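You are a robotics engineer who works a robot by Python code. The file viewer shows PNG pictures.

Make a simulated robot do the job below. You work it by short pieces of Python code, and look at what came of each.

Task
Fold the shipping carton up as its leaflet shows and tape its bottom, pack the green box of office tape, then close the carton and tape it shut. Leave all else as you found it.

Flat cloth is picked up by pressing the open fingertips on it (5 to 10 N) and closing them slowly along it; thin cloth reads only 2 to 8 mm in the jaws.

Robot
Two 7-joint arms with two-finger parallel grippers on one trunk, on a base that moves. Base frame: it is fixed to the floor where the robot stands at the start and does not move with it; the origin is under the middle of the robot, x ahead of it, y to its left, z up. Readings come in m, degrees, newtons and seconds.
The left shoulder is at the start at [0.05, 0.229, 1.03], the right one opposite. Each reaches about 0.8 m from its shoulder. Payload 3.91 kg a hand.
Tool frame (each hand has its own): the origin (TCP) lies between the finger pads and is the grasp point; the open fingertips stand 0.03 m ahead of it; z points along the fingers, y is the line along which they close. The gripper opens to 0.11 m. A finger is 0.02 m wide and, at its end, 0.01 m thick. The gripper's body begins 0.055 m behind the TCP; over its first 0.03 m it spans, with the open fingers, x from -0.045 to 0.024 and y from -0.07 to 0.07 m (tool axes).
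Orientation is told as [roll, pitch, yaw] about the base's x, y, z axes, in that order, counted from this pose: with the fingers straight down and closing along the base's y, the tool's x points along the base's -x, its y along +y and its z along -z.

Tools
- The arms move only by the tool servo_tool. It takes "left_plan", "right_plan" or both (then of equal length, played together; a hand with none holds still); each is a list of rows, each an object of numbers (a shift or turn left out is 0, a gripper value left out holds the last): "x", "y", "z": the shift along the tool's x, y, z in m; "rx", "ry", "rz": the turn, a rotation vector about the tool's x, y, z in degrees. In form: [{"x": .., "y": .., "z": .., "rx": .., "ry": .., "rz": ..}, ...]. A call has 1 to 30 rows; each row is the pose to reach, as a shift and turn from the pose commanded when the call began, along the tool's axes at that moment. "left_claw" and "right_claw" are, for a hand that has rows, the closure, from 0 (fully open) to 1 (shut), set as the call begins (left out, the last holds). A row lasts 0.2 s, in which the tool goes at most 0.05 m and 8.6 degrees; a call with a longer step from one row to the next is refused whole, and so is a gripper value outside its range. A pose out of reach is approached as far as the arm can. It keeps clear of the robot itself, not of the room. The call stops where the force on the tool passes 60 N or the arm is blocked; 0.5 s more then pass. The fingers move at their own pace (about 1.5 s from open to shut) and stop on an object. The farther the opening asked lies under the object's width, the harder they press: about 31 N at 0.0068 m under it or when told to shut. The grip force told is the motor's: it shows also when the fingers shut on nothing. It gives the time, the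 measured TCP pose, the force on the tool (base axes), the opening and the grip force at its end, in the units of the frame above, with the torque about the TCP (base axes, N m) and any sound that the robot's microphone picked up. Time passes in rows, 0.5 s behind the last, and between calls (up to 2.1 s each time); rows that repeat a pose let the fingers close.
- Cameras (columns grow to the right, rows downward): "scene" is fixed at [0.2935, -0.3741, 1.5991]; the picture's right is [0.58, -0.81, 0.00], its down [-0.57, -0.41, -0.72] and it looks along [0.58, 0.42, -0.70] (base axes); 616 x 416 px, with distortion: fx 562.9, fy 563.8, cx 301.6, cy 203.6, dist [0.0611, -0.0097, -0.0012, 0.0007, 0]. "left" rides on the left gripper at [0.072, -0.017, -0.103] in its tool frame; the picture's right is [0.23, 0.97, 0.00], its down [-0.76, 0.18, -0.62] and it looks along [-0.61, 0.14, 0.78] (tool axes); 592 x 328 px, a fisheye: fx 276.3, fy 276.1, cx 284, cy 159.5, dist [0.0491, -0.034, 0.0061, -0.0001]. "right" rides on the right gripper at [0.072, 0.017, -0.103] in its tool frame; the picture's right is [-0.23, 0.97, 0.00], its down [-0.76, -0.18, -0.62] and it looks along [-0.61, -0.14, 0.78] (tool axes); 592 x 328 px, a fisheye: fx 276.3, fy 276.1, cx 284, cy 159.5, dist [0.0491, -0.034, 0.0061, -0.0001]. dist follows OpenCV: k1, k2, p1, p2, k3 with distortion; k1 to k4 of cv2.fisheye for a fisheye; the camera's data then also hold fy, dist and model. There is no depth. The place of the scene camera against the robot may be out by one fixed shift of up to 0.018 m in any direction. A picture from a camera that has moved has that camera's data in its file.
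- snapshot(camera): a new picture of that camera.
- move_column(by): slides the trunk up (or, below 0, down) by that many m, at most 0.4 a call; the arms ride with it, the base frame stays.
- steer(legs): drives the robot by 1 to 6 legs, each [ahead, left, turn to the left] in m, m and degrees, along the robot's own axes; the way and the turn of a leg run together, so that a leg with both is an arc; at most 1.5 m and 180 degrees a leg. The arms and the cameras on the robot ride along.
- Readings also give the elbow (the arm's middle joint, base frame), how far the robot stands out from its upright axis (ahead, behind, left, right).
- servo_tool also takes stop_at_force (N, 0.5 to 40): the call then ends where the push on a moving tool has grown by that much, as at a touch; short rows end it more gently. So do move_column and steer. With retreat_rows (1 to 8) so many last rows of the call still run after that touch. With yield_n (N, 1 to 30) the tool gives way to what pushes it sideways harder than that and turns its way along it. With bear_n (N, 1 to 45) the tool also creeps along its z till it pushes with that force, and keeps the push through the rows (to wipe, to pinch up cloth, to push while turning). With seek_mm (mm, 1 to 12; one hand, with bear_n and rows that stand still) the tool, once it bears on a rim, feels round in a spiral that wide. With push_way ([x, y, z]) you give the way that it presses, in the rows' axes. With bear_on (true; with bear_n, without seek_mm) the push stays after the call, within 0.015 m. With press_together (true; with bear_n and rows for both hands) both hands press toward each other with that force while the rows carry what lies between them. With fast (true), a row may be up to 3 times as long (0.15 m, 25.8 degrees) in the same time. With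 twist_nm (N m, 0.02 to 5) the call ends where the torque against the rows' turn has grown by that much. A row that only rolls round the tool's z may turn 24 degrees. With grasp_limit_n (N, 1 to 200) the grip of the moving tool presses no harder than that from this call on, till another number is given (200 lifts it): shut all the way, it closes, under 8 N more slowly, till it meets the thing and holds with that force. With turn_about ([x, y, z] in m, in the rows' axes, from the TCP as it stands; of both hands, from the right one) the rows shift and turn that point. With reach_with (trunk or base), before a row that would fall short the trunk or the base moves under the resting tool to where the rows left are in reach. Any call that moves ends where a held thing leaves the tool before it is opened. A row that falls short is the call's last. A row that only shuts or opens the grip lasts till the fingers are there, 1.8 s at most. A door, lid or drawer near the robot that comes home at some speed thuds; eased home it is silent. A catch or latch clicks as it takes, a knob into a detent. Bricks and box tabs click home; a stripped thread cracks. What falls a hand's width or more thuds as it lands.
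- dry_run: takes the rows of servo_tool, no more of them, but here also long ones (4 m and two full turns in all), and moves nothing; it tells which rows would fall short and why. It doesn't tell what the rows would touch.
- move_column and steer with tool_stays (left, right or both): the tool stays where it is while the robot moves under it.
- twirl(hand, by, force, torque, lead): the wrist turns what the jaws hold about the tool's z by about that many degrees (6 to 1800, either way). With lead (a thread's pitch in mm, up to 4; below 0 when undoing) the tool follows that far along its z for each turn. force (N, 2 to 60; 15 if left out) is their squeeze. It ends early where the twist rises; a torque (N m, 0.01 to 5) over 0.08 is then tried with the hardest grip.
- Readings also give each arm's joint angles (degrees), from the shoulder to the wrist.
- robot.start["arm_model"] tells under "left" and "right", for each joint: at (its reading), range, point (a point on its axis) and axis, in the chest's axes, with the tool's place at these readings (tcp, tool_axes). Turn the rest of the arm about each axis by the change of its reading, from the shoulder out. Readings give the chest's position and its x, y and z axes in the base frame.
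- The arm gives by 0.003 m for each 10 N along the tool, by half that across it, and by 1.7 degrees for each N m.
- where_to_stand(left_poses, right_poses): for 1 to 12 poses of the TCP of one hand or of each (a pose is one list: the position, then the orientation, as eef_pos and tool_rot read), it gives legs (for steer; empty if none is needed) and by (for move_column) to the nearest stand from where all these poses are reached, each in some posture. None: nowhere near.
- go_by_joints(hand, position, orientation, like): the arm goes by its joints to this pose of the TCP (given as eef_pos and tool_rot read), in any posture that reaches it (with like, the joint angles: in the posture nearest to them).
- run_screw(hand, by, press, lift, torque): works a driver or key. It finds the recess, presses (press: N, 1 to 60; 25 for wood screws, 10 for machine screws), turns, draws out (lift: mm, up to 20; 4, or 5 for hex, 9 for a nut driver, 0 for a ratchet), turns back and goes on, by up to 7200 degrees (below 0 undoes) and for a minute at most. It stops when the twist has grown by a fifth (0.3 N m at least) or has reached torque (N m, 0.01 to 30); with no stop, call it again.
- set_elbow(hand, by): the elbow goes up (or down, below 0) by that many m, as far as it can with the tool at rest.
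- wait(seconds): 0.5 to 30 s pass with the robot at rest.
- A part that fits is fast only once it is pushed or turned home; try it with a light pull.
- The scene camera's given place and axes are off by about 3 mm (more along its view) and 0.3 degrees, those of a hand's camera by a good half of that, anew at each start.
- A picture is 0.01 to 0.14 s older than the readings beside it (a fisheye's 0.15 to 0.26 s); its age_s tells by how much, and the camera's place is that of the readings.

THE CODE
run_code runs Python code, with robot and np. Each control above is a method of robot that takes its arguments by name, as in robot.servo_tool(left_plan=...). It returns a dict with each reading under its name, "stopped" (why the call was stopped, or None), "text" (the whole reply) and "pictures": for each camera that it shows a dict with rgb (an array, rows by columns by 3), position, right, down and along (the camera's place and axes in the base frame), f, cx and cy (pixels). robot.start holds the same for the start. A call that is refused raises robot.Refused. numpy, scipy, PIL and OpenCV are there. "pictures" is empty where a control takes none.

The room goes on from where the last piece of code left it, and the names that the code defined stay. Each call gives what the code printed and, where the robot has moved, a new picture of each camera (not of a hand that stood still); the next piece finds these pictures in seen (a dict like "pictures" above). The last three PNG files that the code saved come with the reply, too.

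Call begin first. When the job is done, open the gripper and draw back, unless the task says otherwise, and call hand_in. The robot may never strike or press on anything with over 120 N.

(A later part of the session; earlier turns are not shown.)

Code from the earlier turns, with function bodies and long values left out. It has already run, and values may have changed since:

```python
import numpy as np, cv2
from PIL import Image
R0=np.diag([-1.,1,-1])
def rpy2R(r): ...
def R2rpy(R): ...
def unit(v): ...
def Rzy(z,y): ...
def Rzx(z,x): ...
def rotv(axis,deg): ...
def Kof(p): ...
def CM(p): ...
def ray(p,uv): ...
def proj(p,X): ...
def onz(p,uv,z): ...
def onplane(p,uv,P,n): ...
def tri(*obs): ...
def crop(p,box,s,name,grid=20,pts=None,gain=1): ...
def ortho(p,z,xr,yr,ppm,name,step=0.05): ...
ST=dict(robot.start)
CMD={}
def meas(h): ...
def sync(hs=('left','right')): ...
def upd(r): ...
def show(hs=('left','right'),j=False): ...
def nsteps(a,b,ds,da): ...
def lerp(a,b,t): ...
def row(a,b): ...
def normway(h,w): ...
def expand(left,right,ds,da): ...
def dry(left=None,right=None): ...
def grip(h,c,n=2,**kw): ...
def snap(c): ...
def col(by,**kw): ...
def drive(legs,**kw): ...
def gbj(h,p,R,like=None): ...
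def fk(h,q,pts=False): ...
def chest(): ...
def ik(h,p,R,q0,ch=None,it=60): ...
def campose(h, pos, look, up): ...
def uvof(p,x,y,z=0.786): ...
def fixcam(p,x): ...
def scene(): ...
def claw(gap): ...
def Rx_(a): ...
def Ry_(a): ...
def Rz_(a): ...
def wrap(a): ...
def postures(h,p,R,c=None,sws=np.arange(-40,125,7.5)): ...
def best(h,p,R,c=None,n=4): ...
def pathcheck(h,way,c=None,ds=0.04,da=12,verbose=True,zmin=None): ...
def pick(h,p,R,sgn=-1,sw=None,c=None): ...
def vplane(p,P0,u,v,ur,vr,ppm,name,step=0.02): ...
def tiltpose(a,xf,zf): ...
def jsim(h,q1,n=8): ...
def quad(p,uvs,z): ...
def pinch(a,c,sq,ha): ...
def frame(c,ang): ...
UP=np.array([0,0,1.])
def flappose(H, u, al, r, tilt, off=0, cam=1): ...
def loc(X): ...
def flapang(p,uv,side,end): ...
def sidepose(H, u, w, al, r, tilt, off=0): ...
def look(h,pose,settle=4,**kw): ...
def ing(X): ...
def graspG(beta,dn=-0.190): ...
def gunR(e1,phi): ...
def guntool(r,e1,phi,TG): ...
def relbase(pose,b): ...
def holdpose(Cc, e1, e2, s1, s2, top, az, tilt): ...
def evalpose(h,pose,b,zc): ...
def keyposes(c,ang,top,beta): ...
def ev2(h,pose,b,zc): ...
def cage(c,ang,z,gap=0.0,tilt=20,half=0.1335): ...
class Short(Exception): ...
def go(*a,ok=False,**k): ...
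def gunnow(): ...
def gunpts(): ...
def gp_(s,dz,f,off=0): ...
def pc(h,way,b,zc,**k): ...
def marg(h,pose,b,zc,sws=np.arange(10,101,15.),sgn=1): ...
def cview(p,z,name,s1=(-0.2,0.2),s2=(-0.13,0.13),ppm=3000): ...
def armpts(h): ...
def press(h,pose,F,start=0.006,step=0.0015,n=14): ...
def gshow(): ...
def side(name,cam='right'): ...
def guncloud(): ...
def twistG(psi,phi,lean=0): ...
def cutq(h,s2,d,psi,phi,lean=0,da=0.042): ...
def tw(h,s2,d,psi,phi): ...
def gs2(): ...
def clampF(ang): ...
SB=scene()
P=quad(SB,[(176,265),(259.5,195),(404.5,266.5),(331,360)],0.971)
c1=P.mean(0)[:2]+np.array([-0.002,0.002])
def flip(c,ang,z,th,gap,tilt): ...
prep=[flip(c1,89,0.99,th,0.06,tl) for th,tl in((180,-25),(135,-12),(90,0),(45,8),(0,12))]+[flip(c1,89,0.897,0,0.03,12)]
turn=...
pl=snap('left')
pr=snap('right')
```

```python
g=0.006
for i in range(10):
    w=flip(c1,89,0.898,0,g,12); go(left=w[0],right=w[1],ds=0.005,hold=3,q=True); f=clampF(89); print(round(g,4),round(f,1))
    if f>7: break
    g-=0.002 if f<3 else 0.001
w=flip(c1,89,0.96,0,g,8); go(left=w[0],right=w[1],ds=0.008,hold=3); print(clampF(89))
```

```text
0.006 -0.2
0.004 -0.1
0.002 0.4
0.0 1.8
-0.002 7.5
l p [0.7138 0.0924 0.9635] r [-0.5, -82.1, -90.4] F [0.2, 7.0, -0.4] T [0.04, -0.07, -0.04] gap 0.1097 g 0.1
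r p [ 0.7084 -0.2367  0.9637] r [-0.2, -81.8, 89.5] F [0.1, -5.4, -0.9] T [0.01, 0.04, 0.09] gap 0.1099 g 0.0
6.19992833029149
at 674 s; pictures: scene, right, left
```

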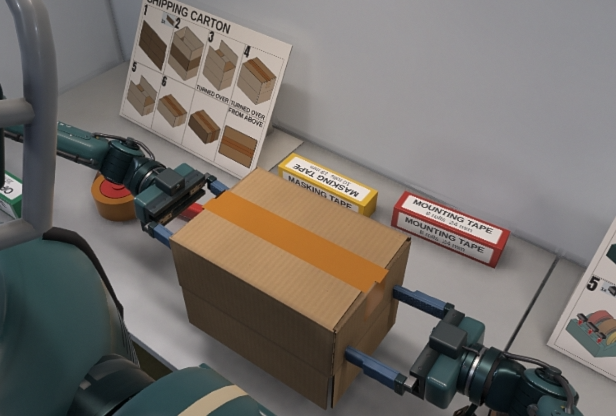

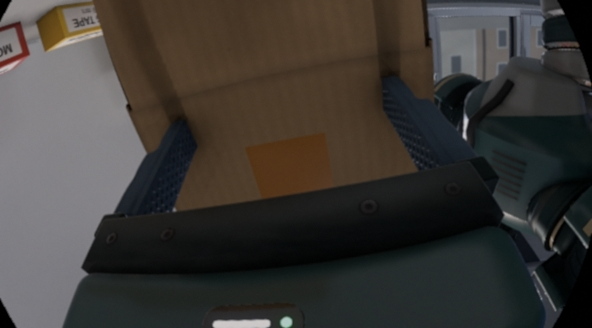

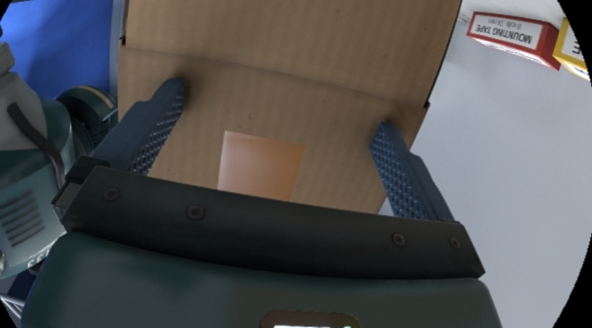

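```python
g=-0.0035
for th in range(0,181,15):
    w=flip(c1,89,0.96,th,g,8-16*th/180); go(left=w[0],right=w[1],ds=0.004,da=3,hold=2,q=True); f=clampF(89)
    print(th,round(g,4),round(f,1),ST['left_contact_force'],ST['right_contact_force'])
    if f<9: g-=0.0007
    if f>15: g+=0.0007
    if f<3: break
```

```text
0 -0.0035 10.3 [-0.1, 9.5, -0.2] [-0.6, -11.0, -0.4]
15 -0.0035 9.6 [0.0, 9.9, -0.2] [-0.9, -9.3, -0.4]
!! off right 0.0067 0.3
30 -0.0035 10.2 [0.7, 10.7, -0.6] [-0.5, -9.6, -1.2]
45 -0.0035 10.5 [0.2, 10.3, -0.5] [-0.1, -10.7, -1.4]
60 -0.0035 9.5 [0.5, 8.9, -0.2] [0.1, -10.1, 0.2]
75 -0.0035 8.0 [-0.2, 8.5, -1.6] [-0.4, -7.5, 0.1]
90 -0.0042 11.0 [0.2, 10.5, -1.1] [0.2, -11.5, -0.5]
105 -0.0042 8.9 [0.1, 8.9, 0.4] [0.1, -8.9, -0.8]
120 -0.0049 11.5 [0.4, 11.0, -1.0] [-0.9, -11.9, 0.4]
!! off left 0.0066 0.5
!! off right 0.0071 0.4
135 -0.0049 12.9 [-0.1, 13.4, 0.2] [0.1, -12.5, -1.0]
!! off right 0.0064 0.2
150 -0.0049 12.9 [0.7, 13.6, -1.3] [-1.0, -12.2, -1.0]
165 -0.0049 13.3 [0.7, 13.2, -0.2] [-0.8, -13.3, -1.4]
!! off right 0.007 0.3
180 -0.0049 11.9 [0.6, 12.0, -0.8] [-0.5, -11.8, -0.1]
at 695 s; pictures: scene, right, left
```

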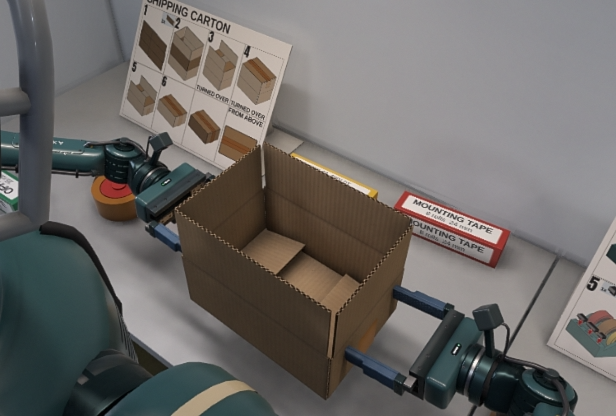

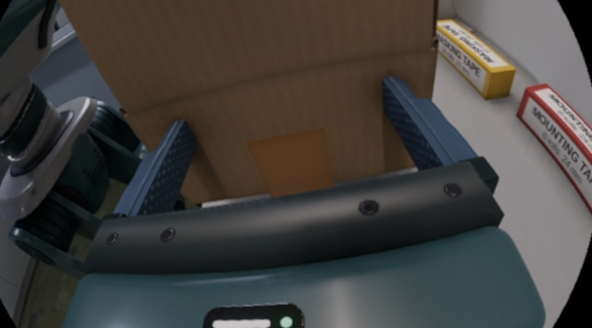

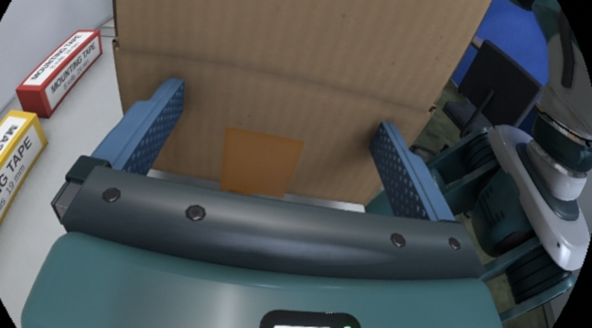

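```python
g=-0.004
w=flip(c1,89,0.866,180,g,-15); go(left=w[0],right=w[1],ds=0.008,hold=2,q=True); print(clampF(89))
for z in np.arange(0.863,0.848,-0.002):
    w=flip(c1,89,z,180,g,-15); go(left=w[0],right=w[1],hold=2,q=True); fz=ST['left_contact_force'][2]+ST['right_contact_force'][2]; print(round(z,3),fz)
    if fz>1.5: break
w=flip(c1,89,z,180,0.004,-15); go(left=w[0],right=w[1],ds=0.002,q=True)
w=flip(c1,89,z+0.01,180,0.035,-18); w2=flip(c1,89,1.02,180,0.08,-45)
go(left=[w[0],w2[0]],right=[w[1],w2[1]],ds=0.015,hold=3); show(j=True)
SB=scene(); crop(SB,(160,170,430,416),4,'a.png')
```

```text
11.795584941879826
0.863 -0.7
0.861 -2.0999999999999996
0.859 -1.4
0.857 5.3
l p [0.7146 0.1674 1.0398] r [0.0, 45.3, 89.4] F [0.1, -0.5, -0.4] T [0.02, 0.0, 0.0] gap 0.1097 g 0.1
r p [ 0.7074 -0.3107  1.0404] r [0.3, 45.2, -91.0] F [0.4, -0.2, 0.1] T [0.01, -0.02, -0.02] gap 0.1099 g 0.1
l p [0.7146 0.1674 1.0398] r [0.0, 45.3, 89.4] F [0.1, -0.5, -0.4] T [0.02, 0.0, 0.0] gap 0.1097 g 0.1 J [81.9, 70.7, -82.2, 114.0, -56.2, 62.1, -56.0] el [0.4862, 0.4958, 1.1694]
r p [ 0.7074 -0.3107  1.0404] r [0.3, 45.2, -91.0] F [0.4, -0.2, 0.1] T [0.01, -0.02, -0.02] gap 0.1099 g 0.1 J [80.0, 81.1, -80.3, 106.3, -49.3, 72.1, -71.4] el [0.4234, -0.5503, 1.1716]
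at 706 s; pictures: scene, right, left, a.png
```

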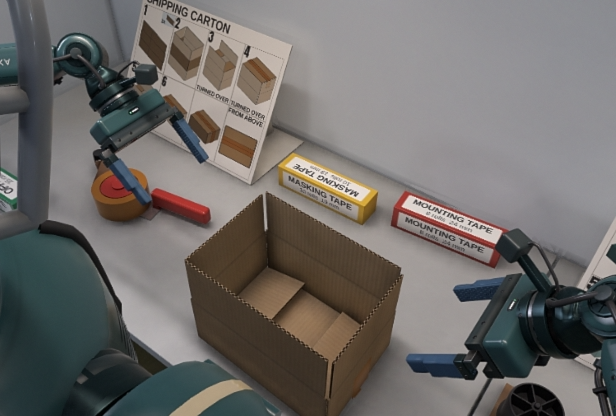

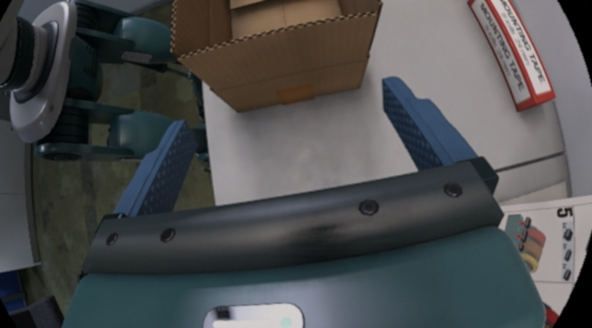

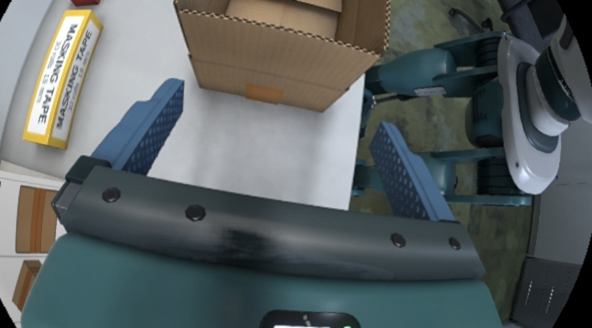

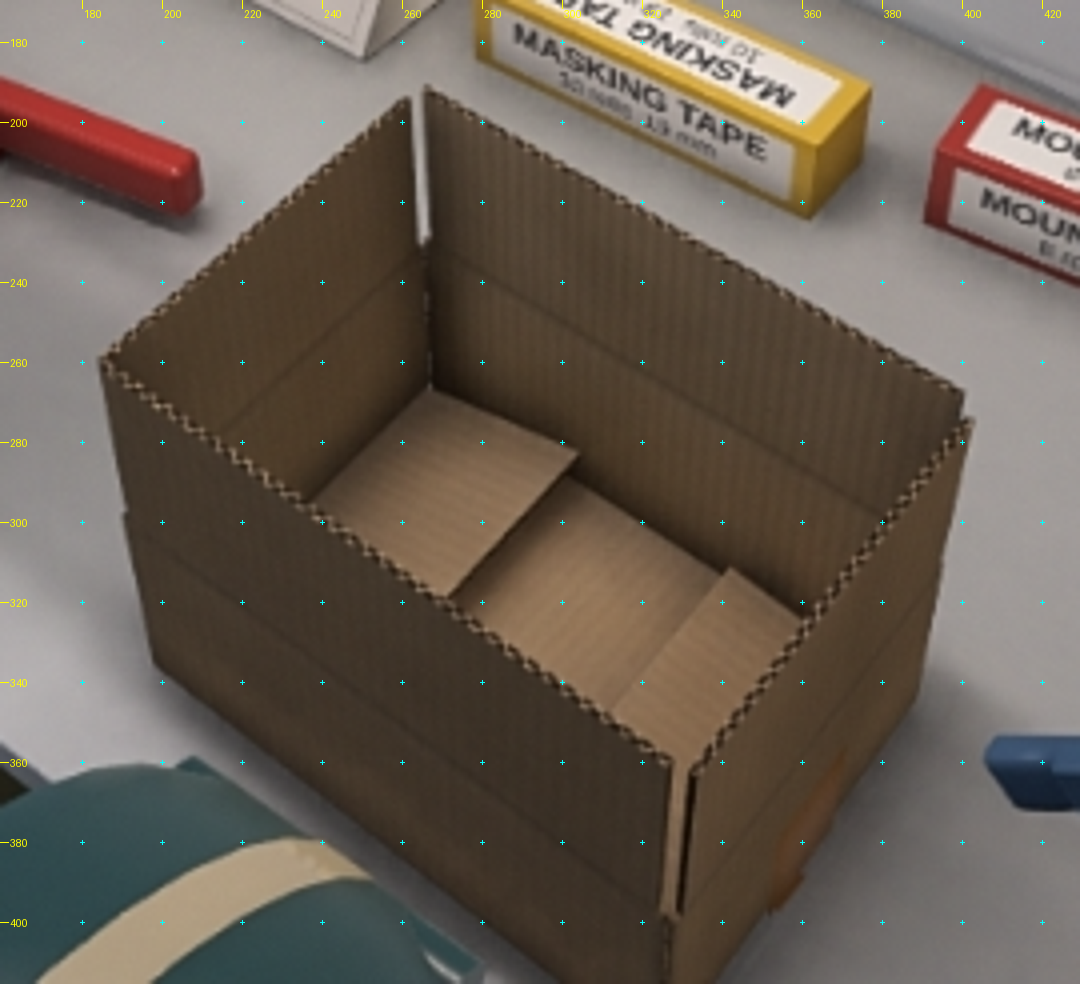

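```python
P=quad(SB,[(184.5,259.5),(264,191),(403,272),(330,364)],0.973); print(P.mean(0))
CP=P.mean(0)
col(0.05,tool_stays='both')
Rg2=rotv([0,0,1],89.5)@R0
w=[([0.68,0.45,1.05],rotv([0,0,1],89.5)@rotv([0,1,0],15)@R0),([0.643,0.615,0.93],Rg2)]
r=dry(left=w+[([0.643,0.623,0.83],Rg2)])
if 'every' in r['text']:
    p=look('left',w,lc=claw(0.085)); ortho(p,0.830,(0.57,0.73),(0.48,0.76),3500,'a.png',0.02); show(['left'],True)
```

```text
[0.6336 0.0555 0.973 ] side 0.179 dir -1.0 ang 92.7
[0.8123 0.0523 0.973 ] side 0.263 dir -93.9 ang 87.2
[ 0.7947 -0.2097  0.973 ] side 0.178 dir 178.6 ang 92.5
[ 0.6167 -0.2054  0.973 ] side 0.261 dir 86.3 ang 87.7
[ 0.7143 -0.0768  0.973 ]
l p [0.7144 0.1672 1.0397] r [0.1, 45.2, 89.3] F [-0.2, 0.2, 0.2] T [0.03, 0.0, 0.03] gap 0.1097 g 0.1
r p [ 0.7077 -0.311   1.04  ] r [0.2, 45.2, -91.0] F [0.1, -1.3, 0.5] T [-0.01, 0.03, 0.02] gap 0.1099 g 0.0
chest [0.3106, -0.0192, 1.2294]
every row is in reach
l p [0.6466 0.6165 0.9279] r [-0.1, 0.3, 89.2] F [0.5, 1.0, 0.1] T [0.02, -0.01, 0.01] gap 0.0845 g 0.0 J [68.0, 90.7, -89.8, 75.1, -83.6, 69.0, -106.9] el [0.3825, 0.5219, 1.2235]
at 712 s; pictures: scene, left, a.png
```

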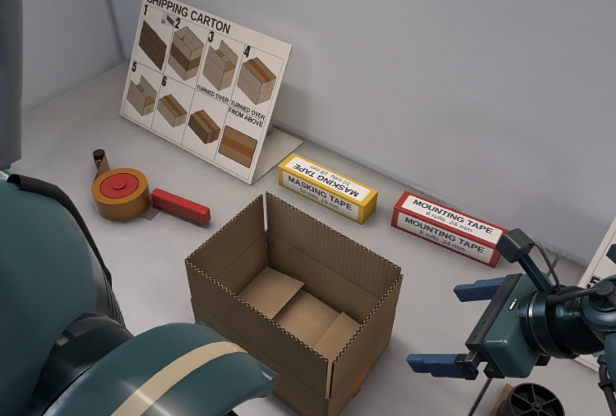

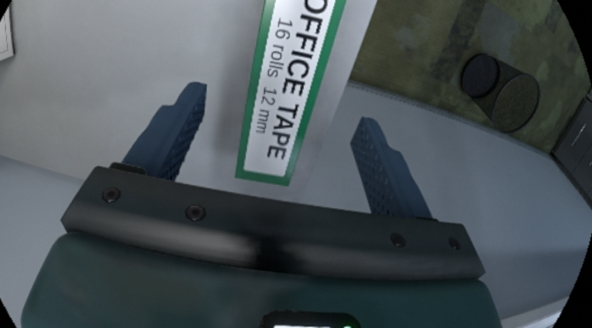

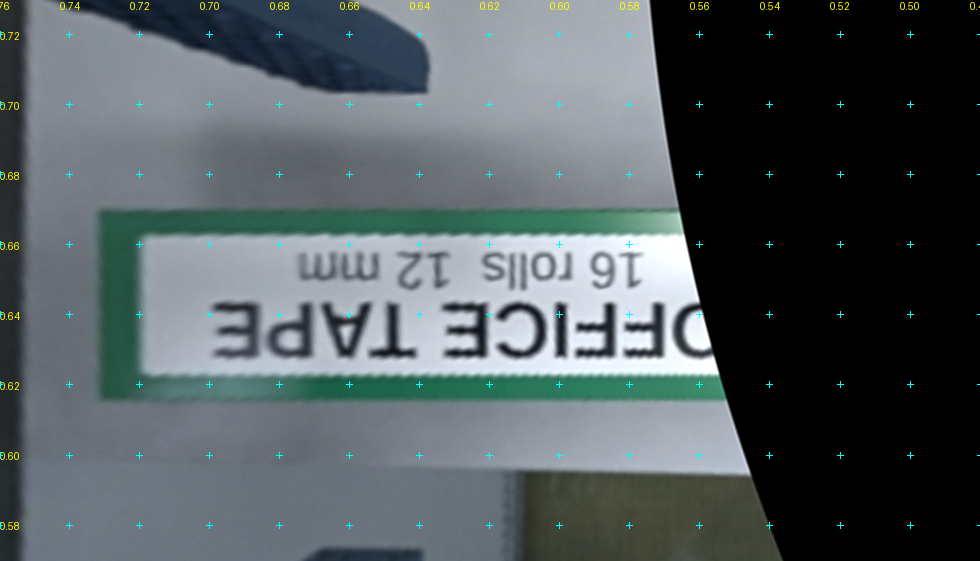

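```python
Rg2=rotv([0,0,1],90)@R0
go(left=([0.643,0.624,0.87],Rg2),ds=0.012,q=True)
go(left=([0.643,0.624,0.828],Rg2),ds=0.008,stop_at_force=5)
grip('left',1,3,grasp_limit_n=200); ZG=meas('left')[0][2]
go(left=([0.643,0.624,0.90],Rg2),ds=0.012,hold=2)
Rin=rotv([0,0,1],87)@R0
cin=np.array([0.7125,-0.075])
w=[([0.66,0.45,1.05],Rg2),([0.70,0.15,1.06],Rin),([cin[0],cin[1],1.06],Rin)]
r=dry(left=w+[([cin[0],cin[1],0.84],Rin)])
go(right=([0.68,-0.40,1.06],None),q=True)
if 'every' in r['text']: go(left=w,ds=0.02,hold=4); show(['left'],True)
pl=snap('left'); ortho(pl,0.973,(0.6,0.83),(-0.22,0.08),3000,'a.png',0.02)
```

```text
l p [0.6444 0.624  0.8263] r [0.2, -0.1, 89.9] F [0.3, 0.1, 0.0] T [0.0, 0.03, 0.04] gap 0.0845 g 0.0
l p [0.6442 0.624  0.8262] r [-0.1, 0.3, 90.0] F [0.0, -0.6, -0.3] T [0.14, -0.05, 0.0] gap 0.0538 g 31.3
l p [0.6425 0.6243 0.901 ] r [0.0, 0.3, 90.1] F [0.3, -0.2, -3.0] T [0.02, -0.02, 0.01] gap 0.0538 g 31.5
every row is in reach
l p [ 0.7113 -0.0751  1.0605] r [0.0, 0.0, 87.0] F [0.2, -0.5, -2.2] T [-0.02, -0.01, -0.01] gap 0.0538 g 30.7
l p [ 0.7113 -0.0751  1.0605] r [0.0, 0.0, 87.0] F [0.2, -0.5, -2.2] T [-0.02, -0.01, -0.01] gap 0.0538 g 30.7 J [86.0, 6.3, -81.3, 92.7, -93.6, 98.5, -6.5] el [0.669, 0.219, 1.2107]
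at 729 s; pictures: scene, right, left, a.png
```

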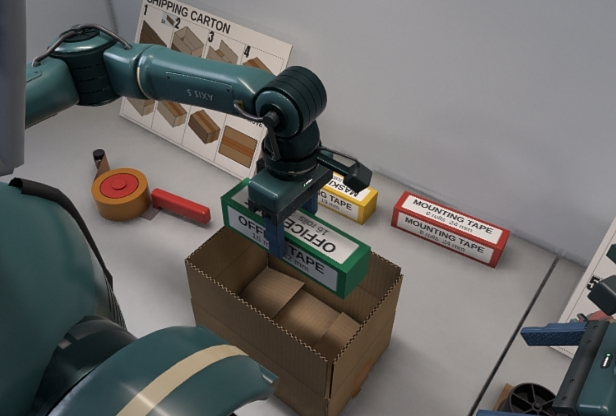

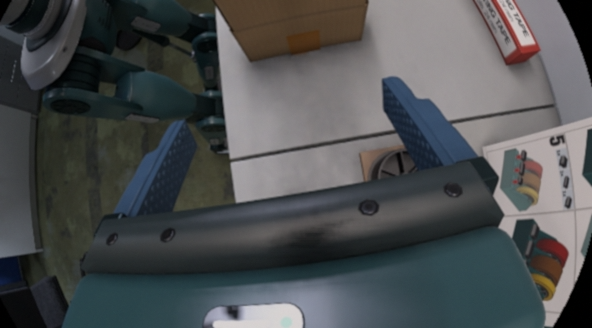

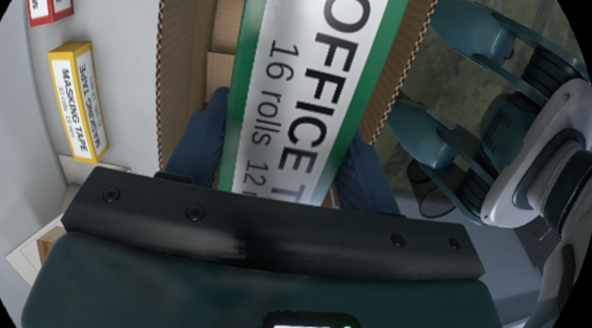

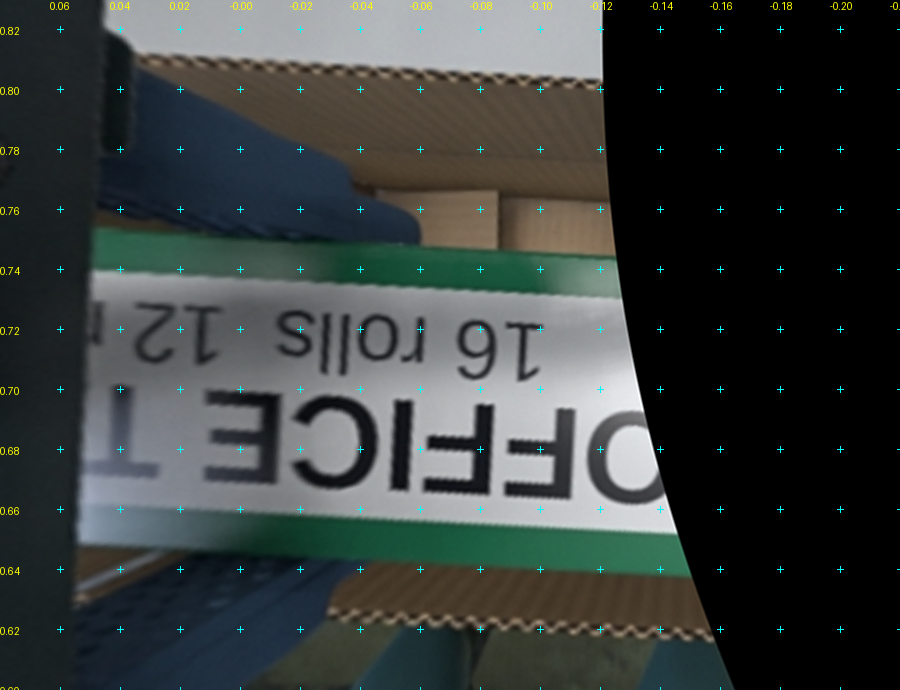

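```python
go(left=([0.714,-0.075,0.96],Rin),ds=0.012,hold=1)
r=go(left=([0.714,-0.075,0.862],Rin),ds=0.005,stop_at_force=3)
if not r['stopped']:
    r=go(left=([0.714,-0.075,0.826],Rin),ds=0.003,stop_at_force=5)
print(ZG)
```

```text
l p [ 0.7125 -0.0749  0.9613] r [0.0, 0.0, 87.0] F [0.4, -0.1, -2.1] T [0.03, 0.02, 0.01] gap 0.0538 g 31.1
l p [ 0.7153 -0.0742  0.8613] r [0.0, 0.0, 87.0] F [0.9, 0.0, -3.2] T [-0.01, 0.02, -0.01] gap 0.0538 g 31.5
l p [ 0.7156 -0.0758  0.834 ] r [0.0, 0.0, 87.0] F [-0.6, 0.4, -2.1] T [0.01, -0.02, 0.02] gap 0.0538 g 30.9
STOPPED stopped in row 11 (left hand): the force on the tool changed by as much as was asked; the commanded pose now lies on the row's line, as far along as the tool got
0.8262
at 739 s; pictures: scene, left
```

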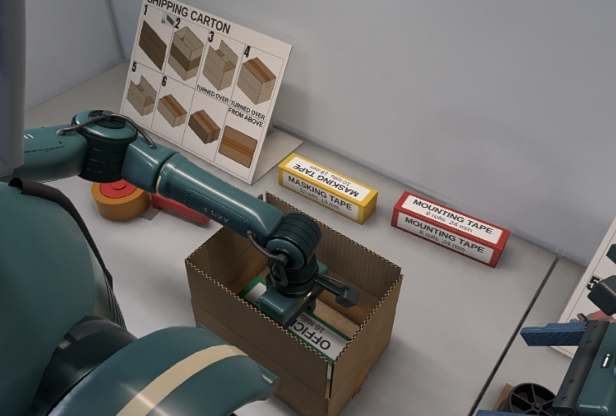

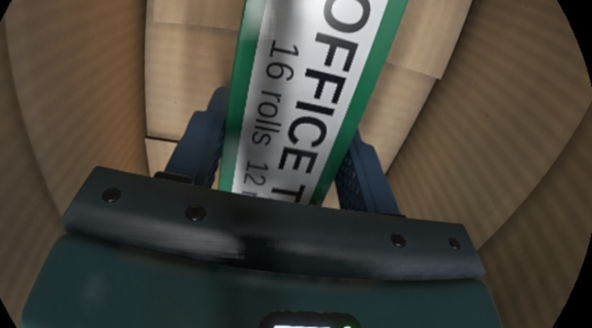

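```python
grip('left',claw(0.072),4)
go(left=([0.7145,-0.075,1.06],Rin),ds=0.012,hold=4)
pl=snap('left')
go(left=([0.73,0.17,1.04],rotv([0,0,1],87)@rotv([0,1,0],45)@R0),lc=1,grasp_limit_n=10,hold=4)
SB=scene(); crop(SB,(160,170,430,416),4,'a.png'); Image.fromarray(pl['rgb']).save('b.png')
```

```text
l p [ 0.7156 -0.0758  0.834 ] r [0.0, 0.0, 87.0] F [1.4, -0.5, 0.3] T [0.03, 0.0, 0.01] gap 0.0719 g 0.0
l p [ 0.7133 -0.0739  1.0636] r [0.0, 0.0, 87.0] F [-0.1, 0.2, -0.4] T [-0.03, 0.0, -0.02] gap 0.0719 g 0.1
l p [0.7318 0.1713 1.0423] r [-0.5, 45.2, 86.8] F [-0.5, 0.1, 0.2] T [0.03, 0.01, 0.0] gap 0.0265 g 0.0
at 748 s; pictures: scene, left, a.png, b.png
```

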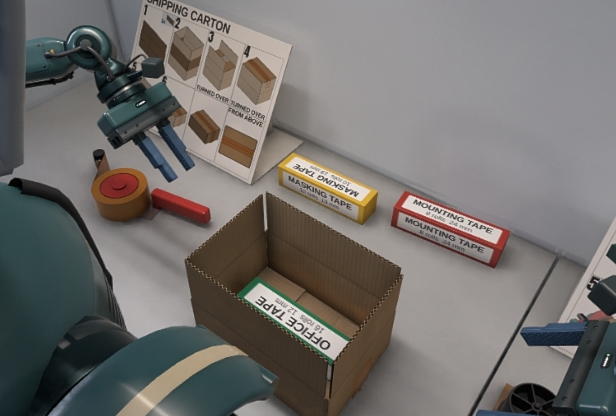

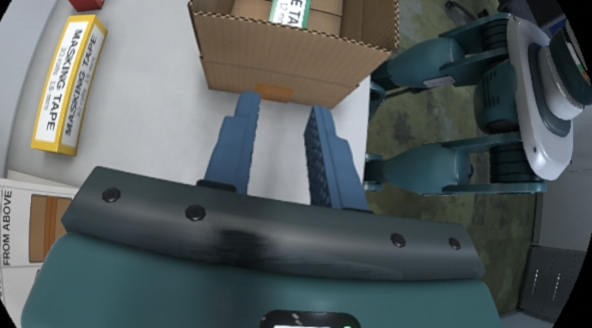

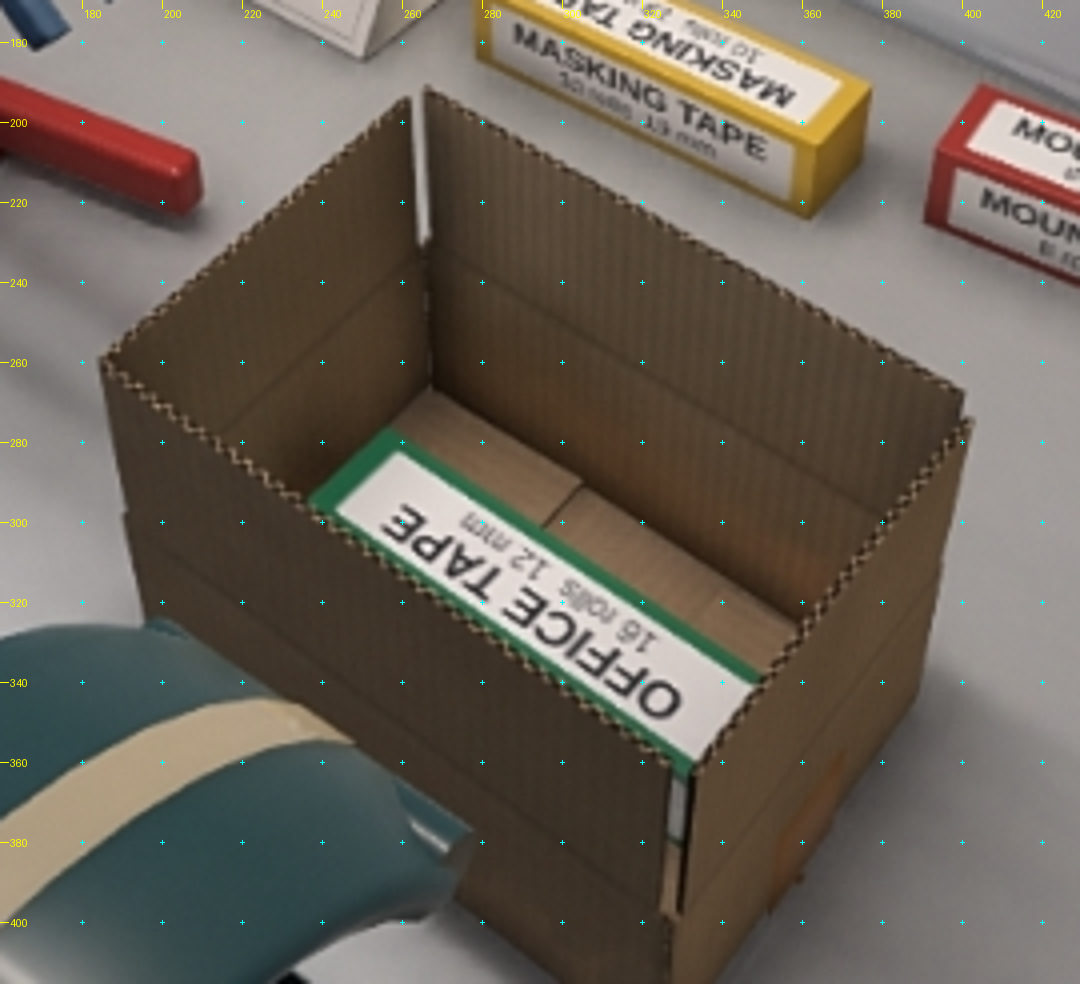

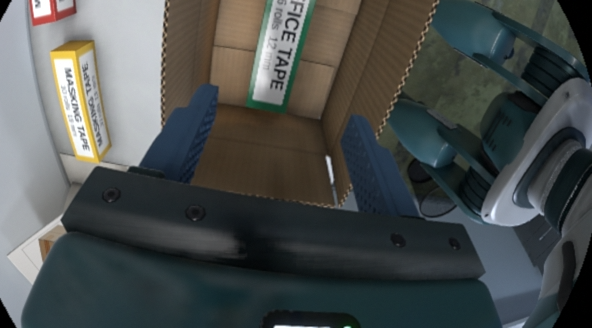

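```python
C,e1,e2=frame([0.714,-0.076],87.5)
ZH=0.878
HL=C+e1*0.131+UP*ZH; HR=C-e1*0.131+UP*ZH
col(-0.07,tool_stays='both')
pl=flappose(HL,-e1,0,0.06,40,0.025); pr=flappose(HR,e1,0,0.06,40,0.025)
als=list(range(0,114,8))
r=dry(left=[(pl[0]+e1*0.02+UP*0.04,pl[1]),pl]+[flappose(HL,-e1,a,0.06,40) for a in als],right=[(pr[0]-e1*0.02+UP*0.04,pr[1]),pr]+[flappose(HR,e1,a,0.06,40) for a in als])
assert 'every' in r['text']
go(left=(pl[0]+e1*0.02+UP*0.04,pl[1]),right=(pr[0]-e1*0.02+UP*0.04,pr[1]),lc=1,rc=1,grasp_limit_n=10,ds=0.02,hold=8,q=True)
go(left=pl,right=pr,ds=0.01,hold=2)
for als in(range(0,49,6),range(54,85,6)):
    go(left=[flappose(HL,-e1,a,0.061,40) for a in als],right=[flappose(HR,e1,a,0.061,40) for a in als],ds=0.005,hold=3)
```

```text
l p [0.7309 0.1702 1.0427] r [-0.4, 45.1, 86.8] F [-0.9, -0.8, 0.1] T [0.04, -0.03, 0.01] gap 0.0001 g 0.0
r p [ 0.6793 -0.4     1.0608] r [0.3, 45.3, -90.9] F [0.3, 0.3, -0.1] T [0.01, 0.02, 0.03] gap 0.1099 g 0.1
chest [0.311, -0.0194, 1.159]
every row is in reach
l p [0.7202 0.1089 0.9592] r [0.3, 39.9, 87.5] F [0.3, -0.1, -0.5] T [-0.01, 0.01, 0.02] gap 0.0001 g 0.0
r p [ 0.7051 -0.2614  0.9583] r [-0.4, 40.0, -92.6] F [0.2, 0.5, 0.3] T [-0.02, -0.02, 0.02] gap 0.0305 g 0.0
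l p [0.719  0.0318 0.9426] r [-0.1, 39.8, 87.5] F [1.9, 3.5, 2.4] T [0.07, -0.02, 0.03] gap 0.0001 g 0.1
r p [ 0.7091 -0.1821  0.9439] r [-0.2, 39.9, -92.3] F [-2.3, -3.3, 1.6] T [-0.01, 0.05, 0.02] gap 0.0002 g 24.3
l p [0.7174 0.0161 0.9163] r [-0.1, 39.9, 87.3] F [0.9, 2.9, 4.5] T [0.02, -0.06, 0.03] gap 0.0001 g 0.1
r p [ 0.7107 -0.1656  0.9159] r [0.1, 40.0, -92.3] F [-0.4, -2.8, 3.5] T [-0.05, 0.02, 0.03] gap 0.0002 g 24.1
at 765 s; pictures: scene, right, left
```

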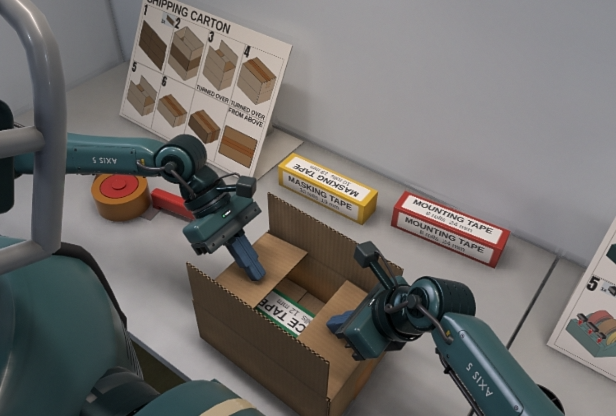

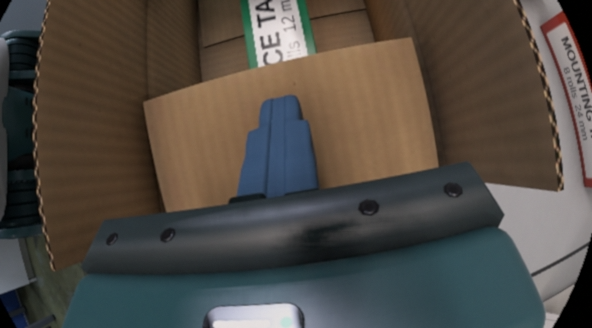

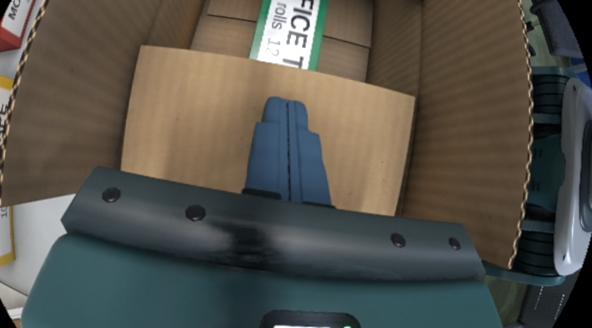

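```python
for als in((90,96,102),(106,110),(113,),(116,)):
    go(left=[flappose(HL,-e1,a,0.061,38) for a in als],right=[flappose(HR,e1,a,0.061,38) for a in als],ds=0.004,hold=3)
    if max(ST['left_contact_force'][2],ST['right_contact_force'][2])>7: break
upd(robot.wait(seconds=20)); show()
als=range(105,55,-10)
go(left=[flappose(HL,-e1,a,0.061,38) for a in als],right=[flappose(HR,e1,a,0.061,38) for a in als],ds=0.008,hold=1,q=True)
go(left=(CMD['left'][0]+e1*0.06+UP*0.10,None),right=(CMD['right'][0]-e1*0.06+UP*0.10,None),ds=0.015,hold=4,q=True)
SB=scene(); crop(SB,(160,170,430,416),4,'a.png')
```

```text
l p [0.7157 0.0098 0.8992] r [0.0, 37.9, 87.4] F [0.0, -1.3, 4.4] T [-0.05, 0.03, 0.04] gap 0.0001 g 0.1
r p [ 0.7086 -0.1627  0.8992] r [0.3, 38.1, -92.1] F [-0.3, 0.5, 4.0] T [0.05, 0.01, -0.02] gap 0.0002 g 24.7
l p [0.7163 0.0114 0.8905] r [0.0, 37.9, 87.4] F [0.2, -0.4, 3.6] T [-0.09, 0.0, 0.03] gap 0.0001 g 0.1
r p [ 0.7096 -0.1626  0.8919] r [0.2, 38.1, -92.1] F [-1.3, 1.8, 3.1] T [0.08, -0.01, 0.01] gap 0.0002 g 24.2
l p [0.7156 0.0121 0.8891] r [0.0, 37.9, 87.4] F [0.7, -1.2, 2.9] T [-0.07, -0.01, 0.01] gap 0.0001 g 0.1
r p [ 0.7088 -0.1636  0.8884] r [0.3, 38.2, -92.1] F [0.1, 1.1, 2.5] T [0.08, -0.03, 0.01] gap 0.0002 g 23.6
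l p [0.7157 0.0121 0.8854] r [-0.1, 38.4, 87.2] F [-0.3, -2.2, 5.2] T [-0.13, 0.02, 0.0] gap 0.0001 g 0.1
r p [ 0.7095 -0.1626  0.8865] r [0.5, 38.5, -92.0] F [0.2, 2.7, 6.5] T [0.18, -0.04, -0.01] gap 0.0002 g 24.0
l p [0.7157 0.0122 0.8854] r [-0.1, 38.4, 87.2] F [-0.4, -2.4, 5.4] T [-0.12, -0.01, -0.02] gap 0.0001 g 0.0
r p [ 0.7095 -0.1626  0.8865] r [0.4, 38.5, -92.0] F [-0.1, 2.6, 5.8] T [0.15, 0.02, -0.03] gap 0.0002 g 23.7
at 794 s; pictures: scene, right, left, a.png
```

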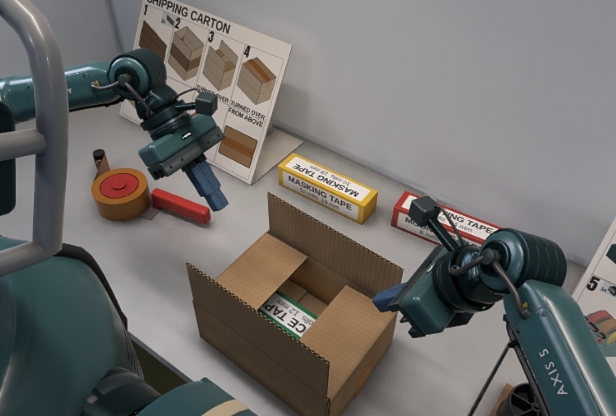

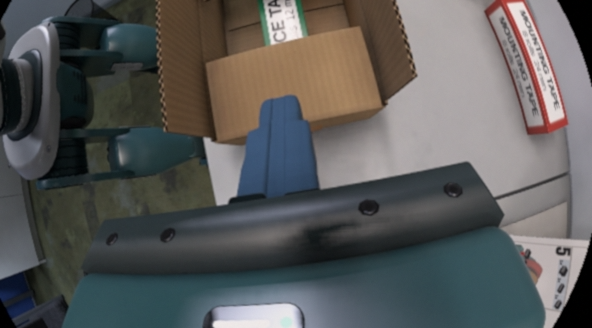

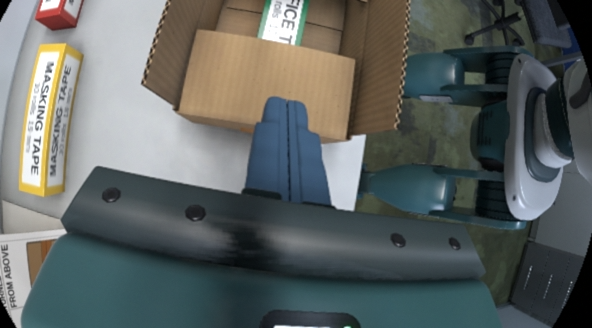

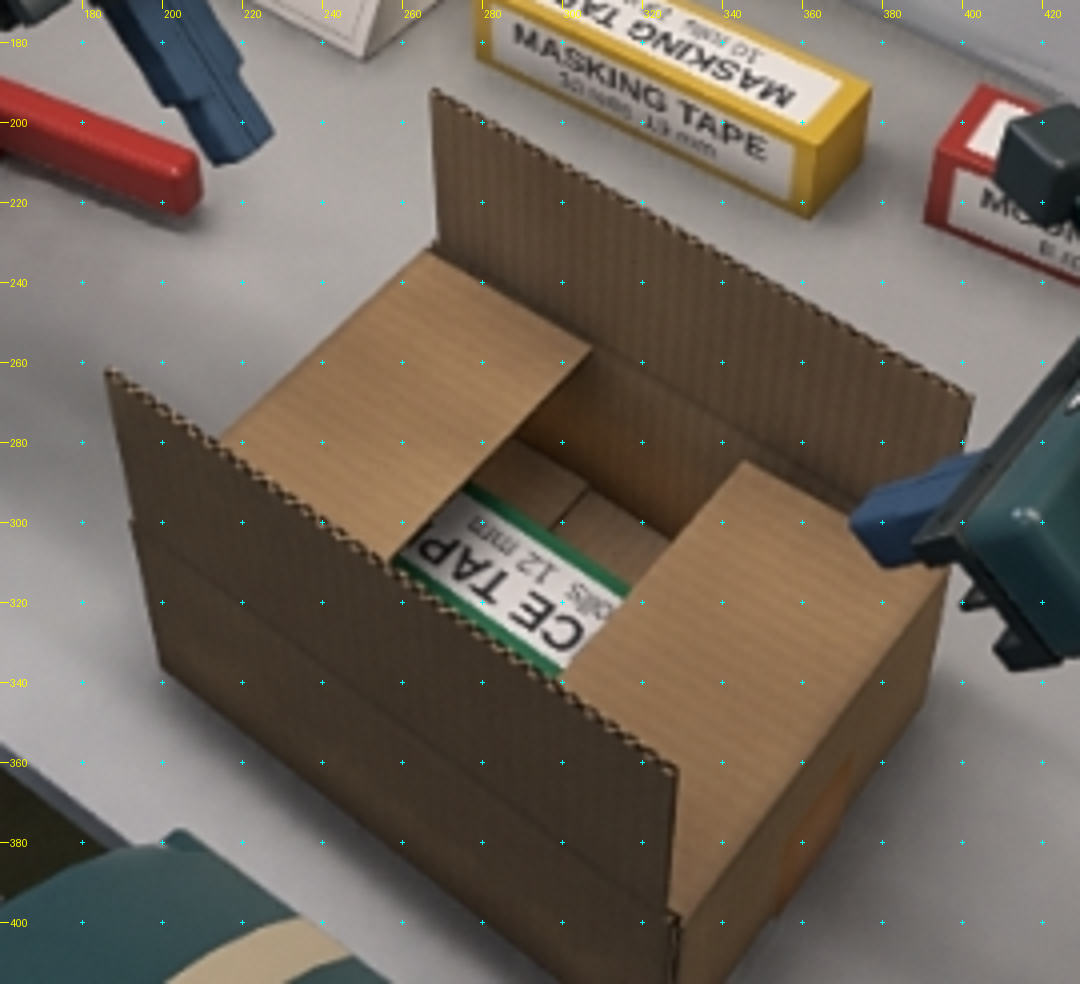

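```python
import inspect
show()
S=scene()
from PIL import Image
Image.fromarray(S['rgb']).resize((1232,832),Image.LANCZOS).save('s.png')
```

```text
l p [0.718  0.0809 1.0299] r [0.2, 37.9, 87.6] F [0.1, -0.6, -0.3] T [0.0, 0.05, 0.02] gap 0.0001 g 0.0
r p [ 0.7073 -0.2335  1.0305] r [0.0, 37.9, -92.4] F [-0.5, 0.4, -0.6] T [-0.01, -0.02, 0.0] gap 0.0002 g 24.1
at 794 s; pictures: s.png
```

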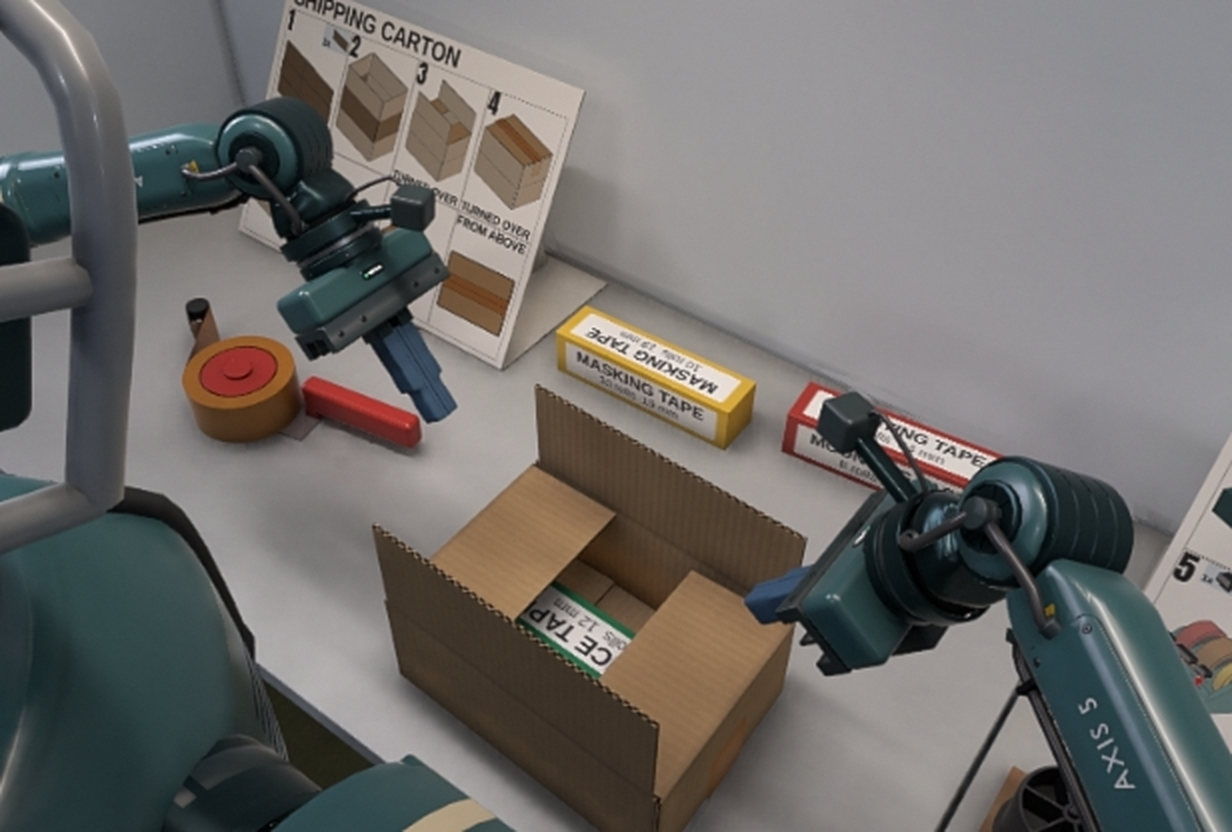

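```python
crop(S,(170,170,430,416),4,'c.png')
P=quad(S,[(186,262),(267.5,191.5),(402.5,268.5),(328.5,362)],0.973)
print(P.mean(0))
print(onz(S,(199.5,336),0.780))
show(j=True)
print(ST['chest position'],ST['robot x, y, heading'])
```

```text
[0.6315 0.0505 0.973 ] side 0.183 dir -1.1 ang 92.0
[0.8147 0.047  0.973 ] side 0.254 dir -93.4 ang 87.8
[ 0.7998 -0.2062  0.973 ] side 0.182 dir 178.8 ang 92.2
[ 0.6178 -0.2025  0.973 ] side 0.253 dir 86.9 ang 88.1
[ 0.716  -0.0778  0.973 ]
[0.6298 0.0566 0.78  ]
l p [0.718  0.0809 1.0299] r [0.2, 37.9, 87.6] F [0.1, -0.6, -0.3] T [0.0, 0.05, 0.02] gap 0.0001 g 0.0 J [71.3, 51.1, -62.3, 114.5, -75.5, 74.2, -32.0] el [0.5665, 0.4402, 1.0952]
r p [ 0.7073 -0.2335  1.0305] r [0.0, 37.9, -92.4] F [-0.5, 0.4, -0.6] T [-0.01, -0.02, 0.0] gap 0.0002 g 24.1 J [88.9, 72.1, -83.9, 115.6, -60.4, 68.3, -49.0] el [0.4678, -0.5419, 1.1547]
[0.3108, -0.0193, 1.1552] [0.308, -0.0173, -0.6]
at 794 s; pictures: c.png
```

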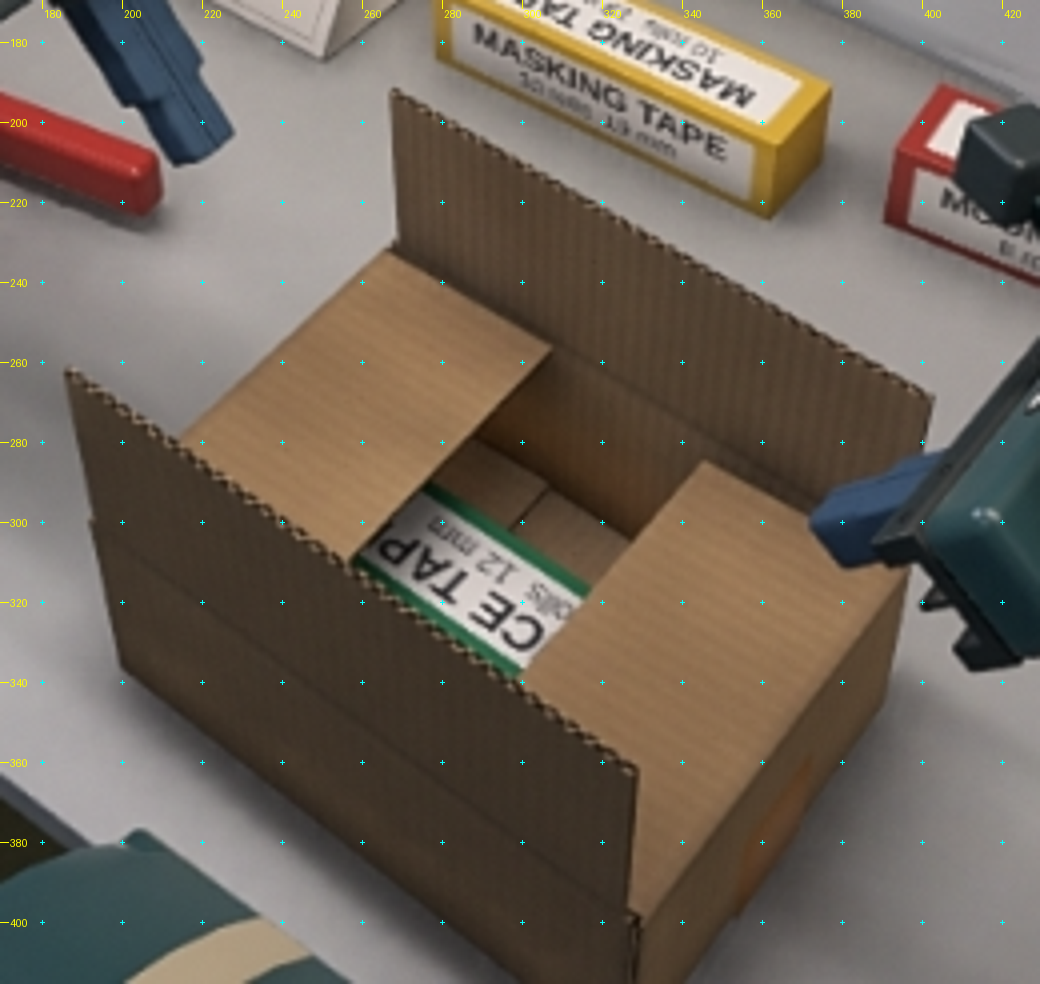

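```python
C,e1,e2=frame([0.716,-0.0778],86.8); TOP=0.884
zh=0.882
HN=C-e2*0.088+UP*zh; HF=C+e2*0.088+UP*zh
def LP(a,r=0.07,off=0): return sidepose(HN,e2,-e1,a,r,40,off)
def RP(a,r=0.07,off=0): return sidepose(HF,-e2,e1,a,r,40,off)
l0=LP(0,off=0.02); r0=RP(0,off=0.02)
print(l0[0],r0[0])
WL=[(l0[0]+UP*0.07,l0[1]),l0]+[LP(a) for a in(0,20,40,60,80,88)]
WR=[(r0[0]+UP*0.07,r0[1]),r0]+[RP(a) for a in(0,20,40,60,80,88)]
dry(left=WL,right=WR)
for w in WL: print(np.round(w[0],3), np.round(w[0]-w[1][:,2]*0.2,3))
```

```text
[ 0.5983 -0.0519  0.975 ] [ 0.8337 -0.1037  0.975 ]
every row is in reach
[ 0.598 -0.052  1.045] [0.605 0.076 1.198]
[ 0.598 -0.052  0.975] [0.605 0.076 1.128]
[ 0.618 -0.053  0.975] [0.625 0.075 1.128]
[ 0.642 -0.054  0.975] [0.649 0.074 1.128]
[ 0.665 -0.056  0.966] [0.672 0.073 1.12 ]
[ 0.684 -0.057  0.949] [0.691 0.072 1.103]
[ 0.697 -0.057  0.926] [0.704 0.071 1.079]
[ 0.699 -0.058  0.915] [0.706 0.071 1.068]
at 794 s; pictures: scene
```

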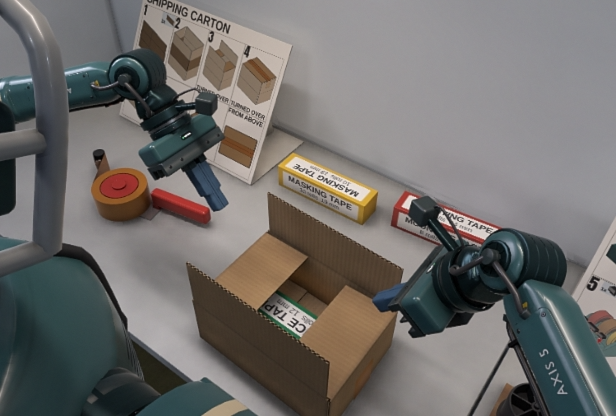

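```python
go(left=WL[:2],right=WR[:2],ds=0.02,hold=2)
show(j=True)
```

```text
l p [ 0.5985 -0.0507  0.973 ] r [0.6, 39.7, 87.2] F [0.2, 0.0, 0.3] T [-0.03, 0.05, 0.05] gap 0.0001 g 0.1
r p [ 0.8336 -0.1018  0.974 ] r [-0.4, 39.9, -93.3] F [0.4, -0.7, -0.1] T [-0.04, 0.0, 0.0] gap 0.0002 g 24.2
l p [ 0.5985 -0.0507  0.973 ] r [0.6, 39.7, 87.2] F [0.2, 0.0, 0.3] T [-0.03, 0.05, 0.05] gap 0.0001 g 0.1 J [66.3, 34.0, -75.9, 132.4, -105.3, 63.5, 2.0] el [0.6141, 0.3687, 1.056]
r p [ 0.8336 -0.1018  0.974 ] r [-0.4, 39.9, -93.3] F [0.4, -0.7, -0.1] T [-0.04, 0.0, 0.0] gap 0.0002 g 24.2 J [83.2, 38.5, -87.1, 86.2, -66.3, 59.3, -48.4] el [0.6091, -0.4288, 1.1291]
at 798 s; pictures: scene, right, left
```

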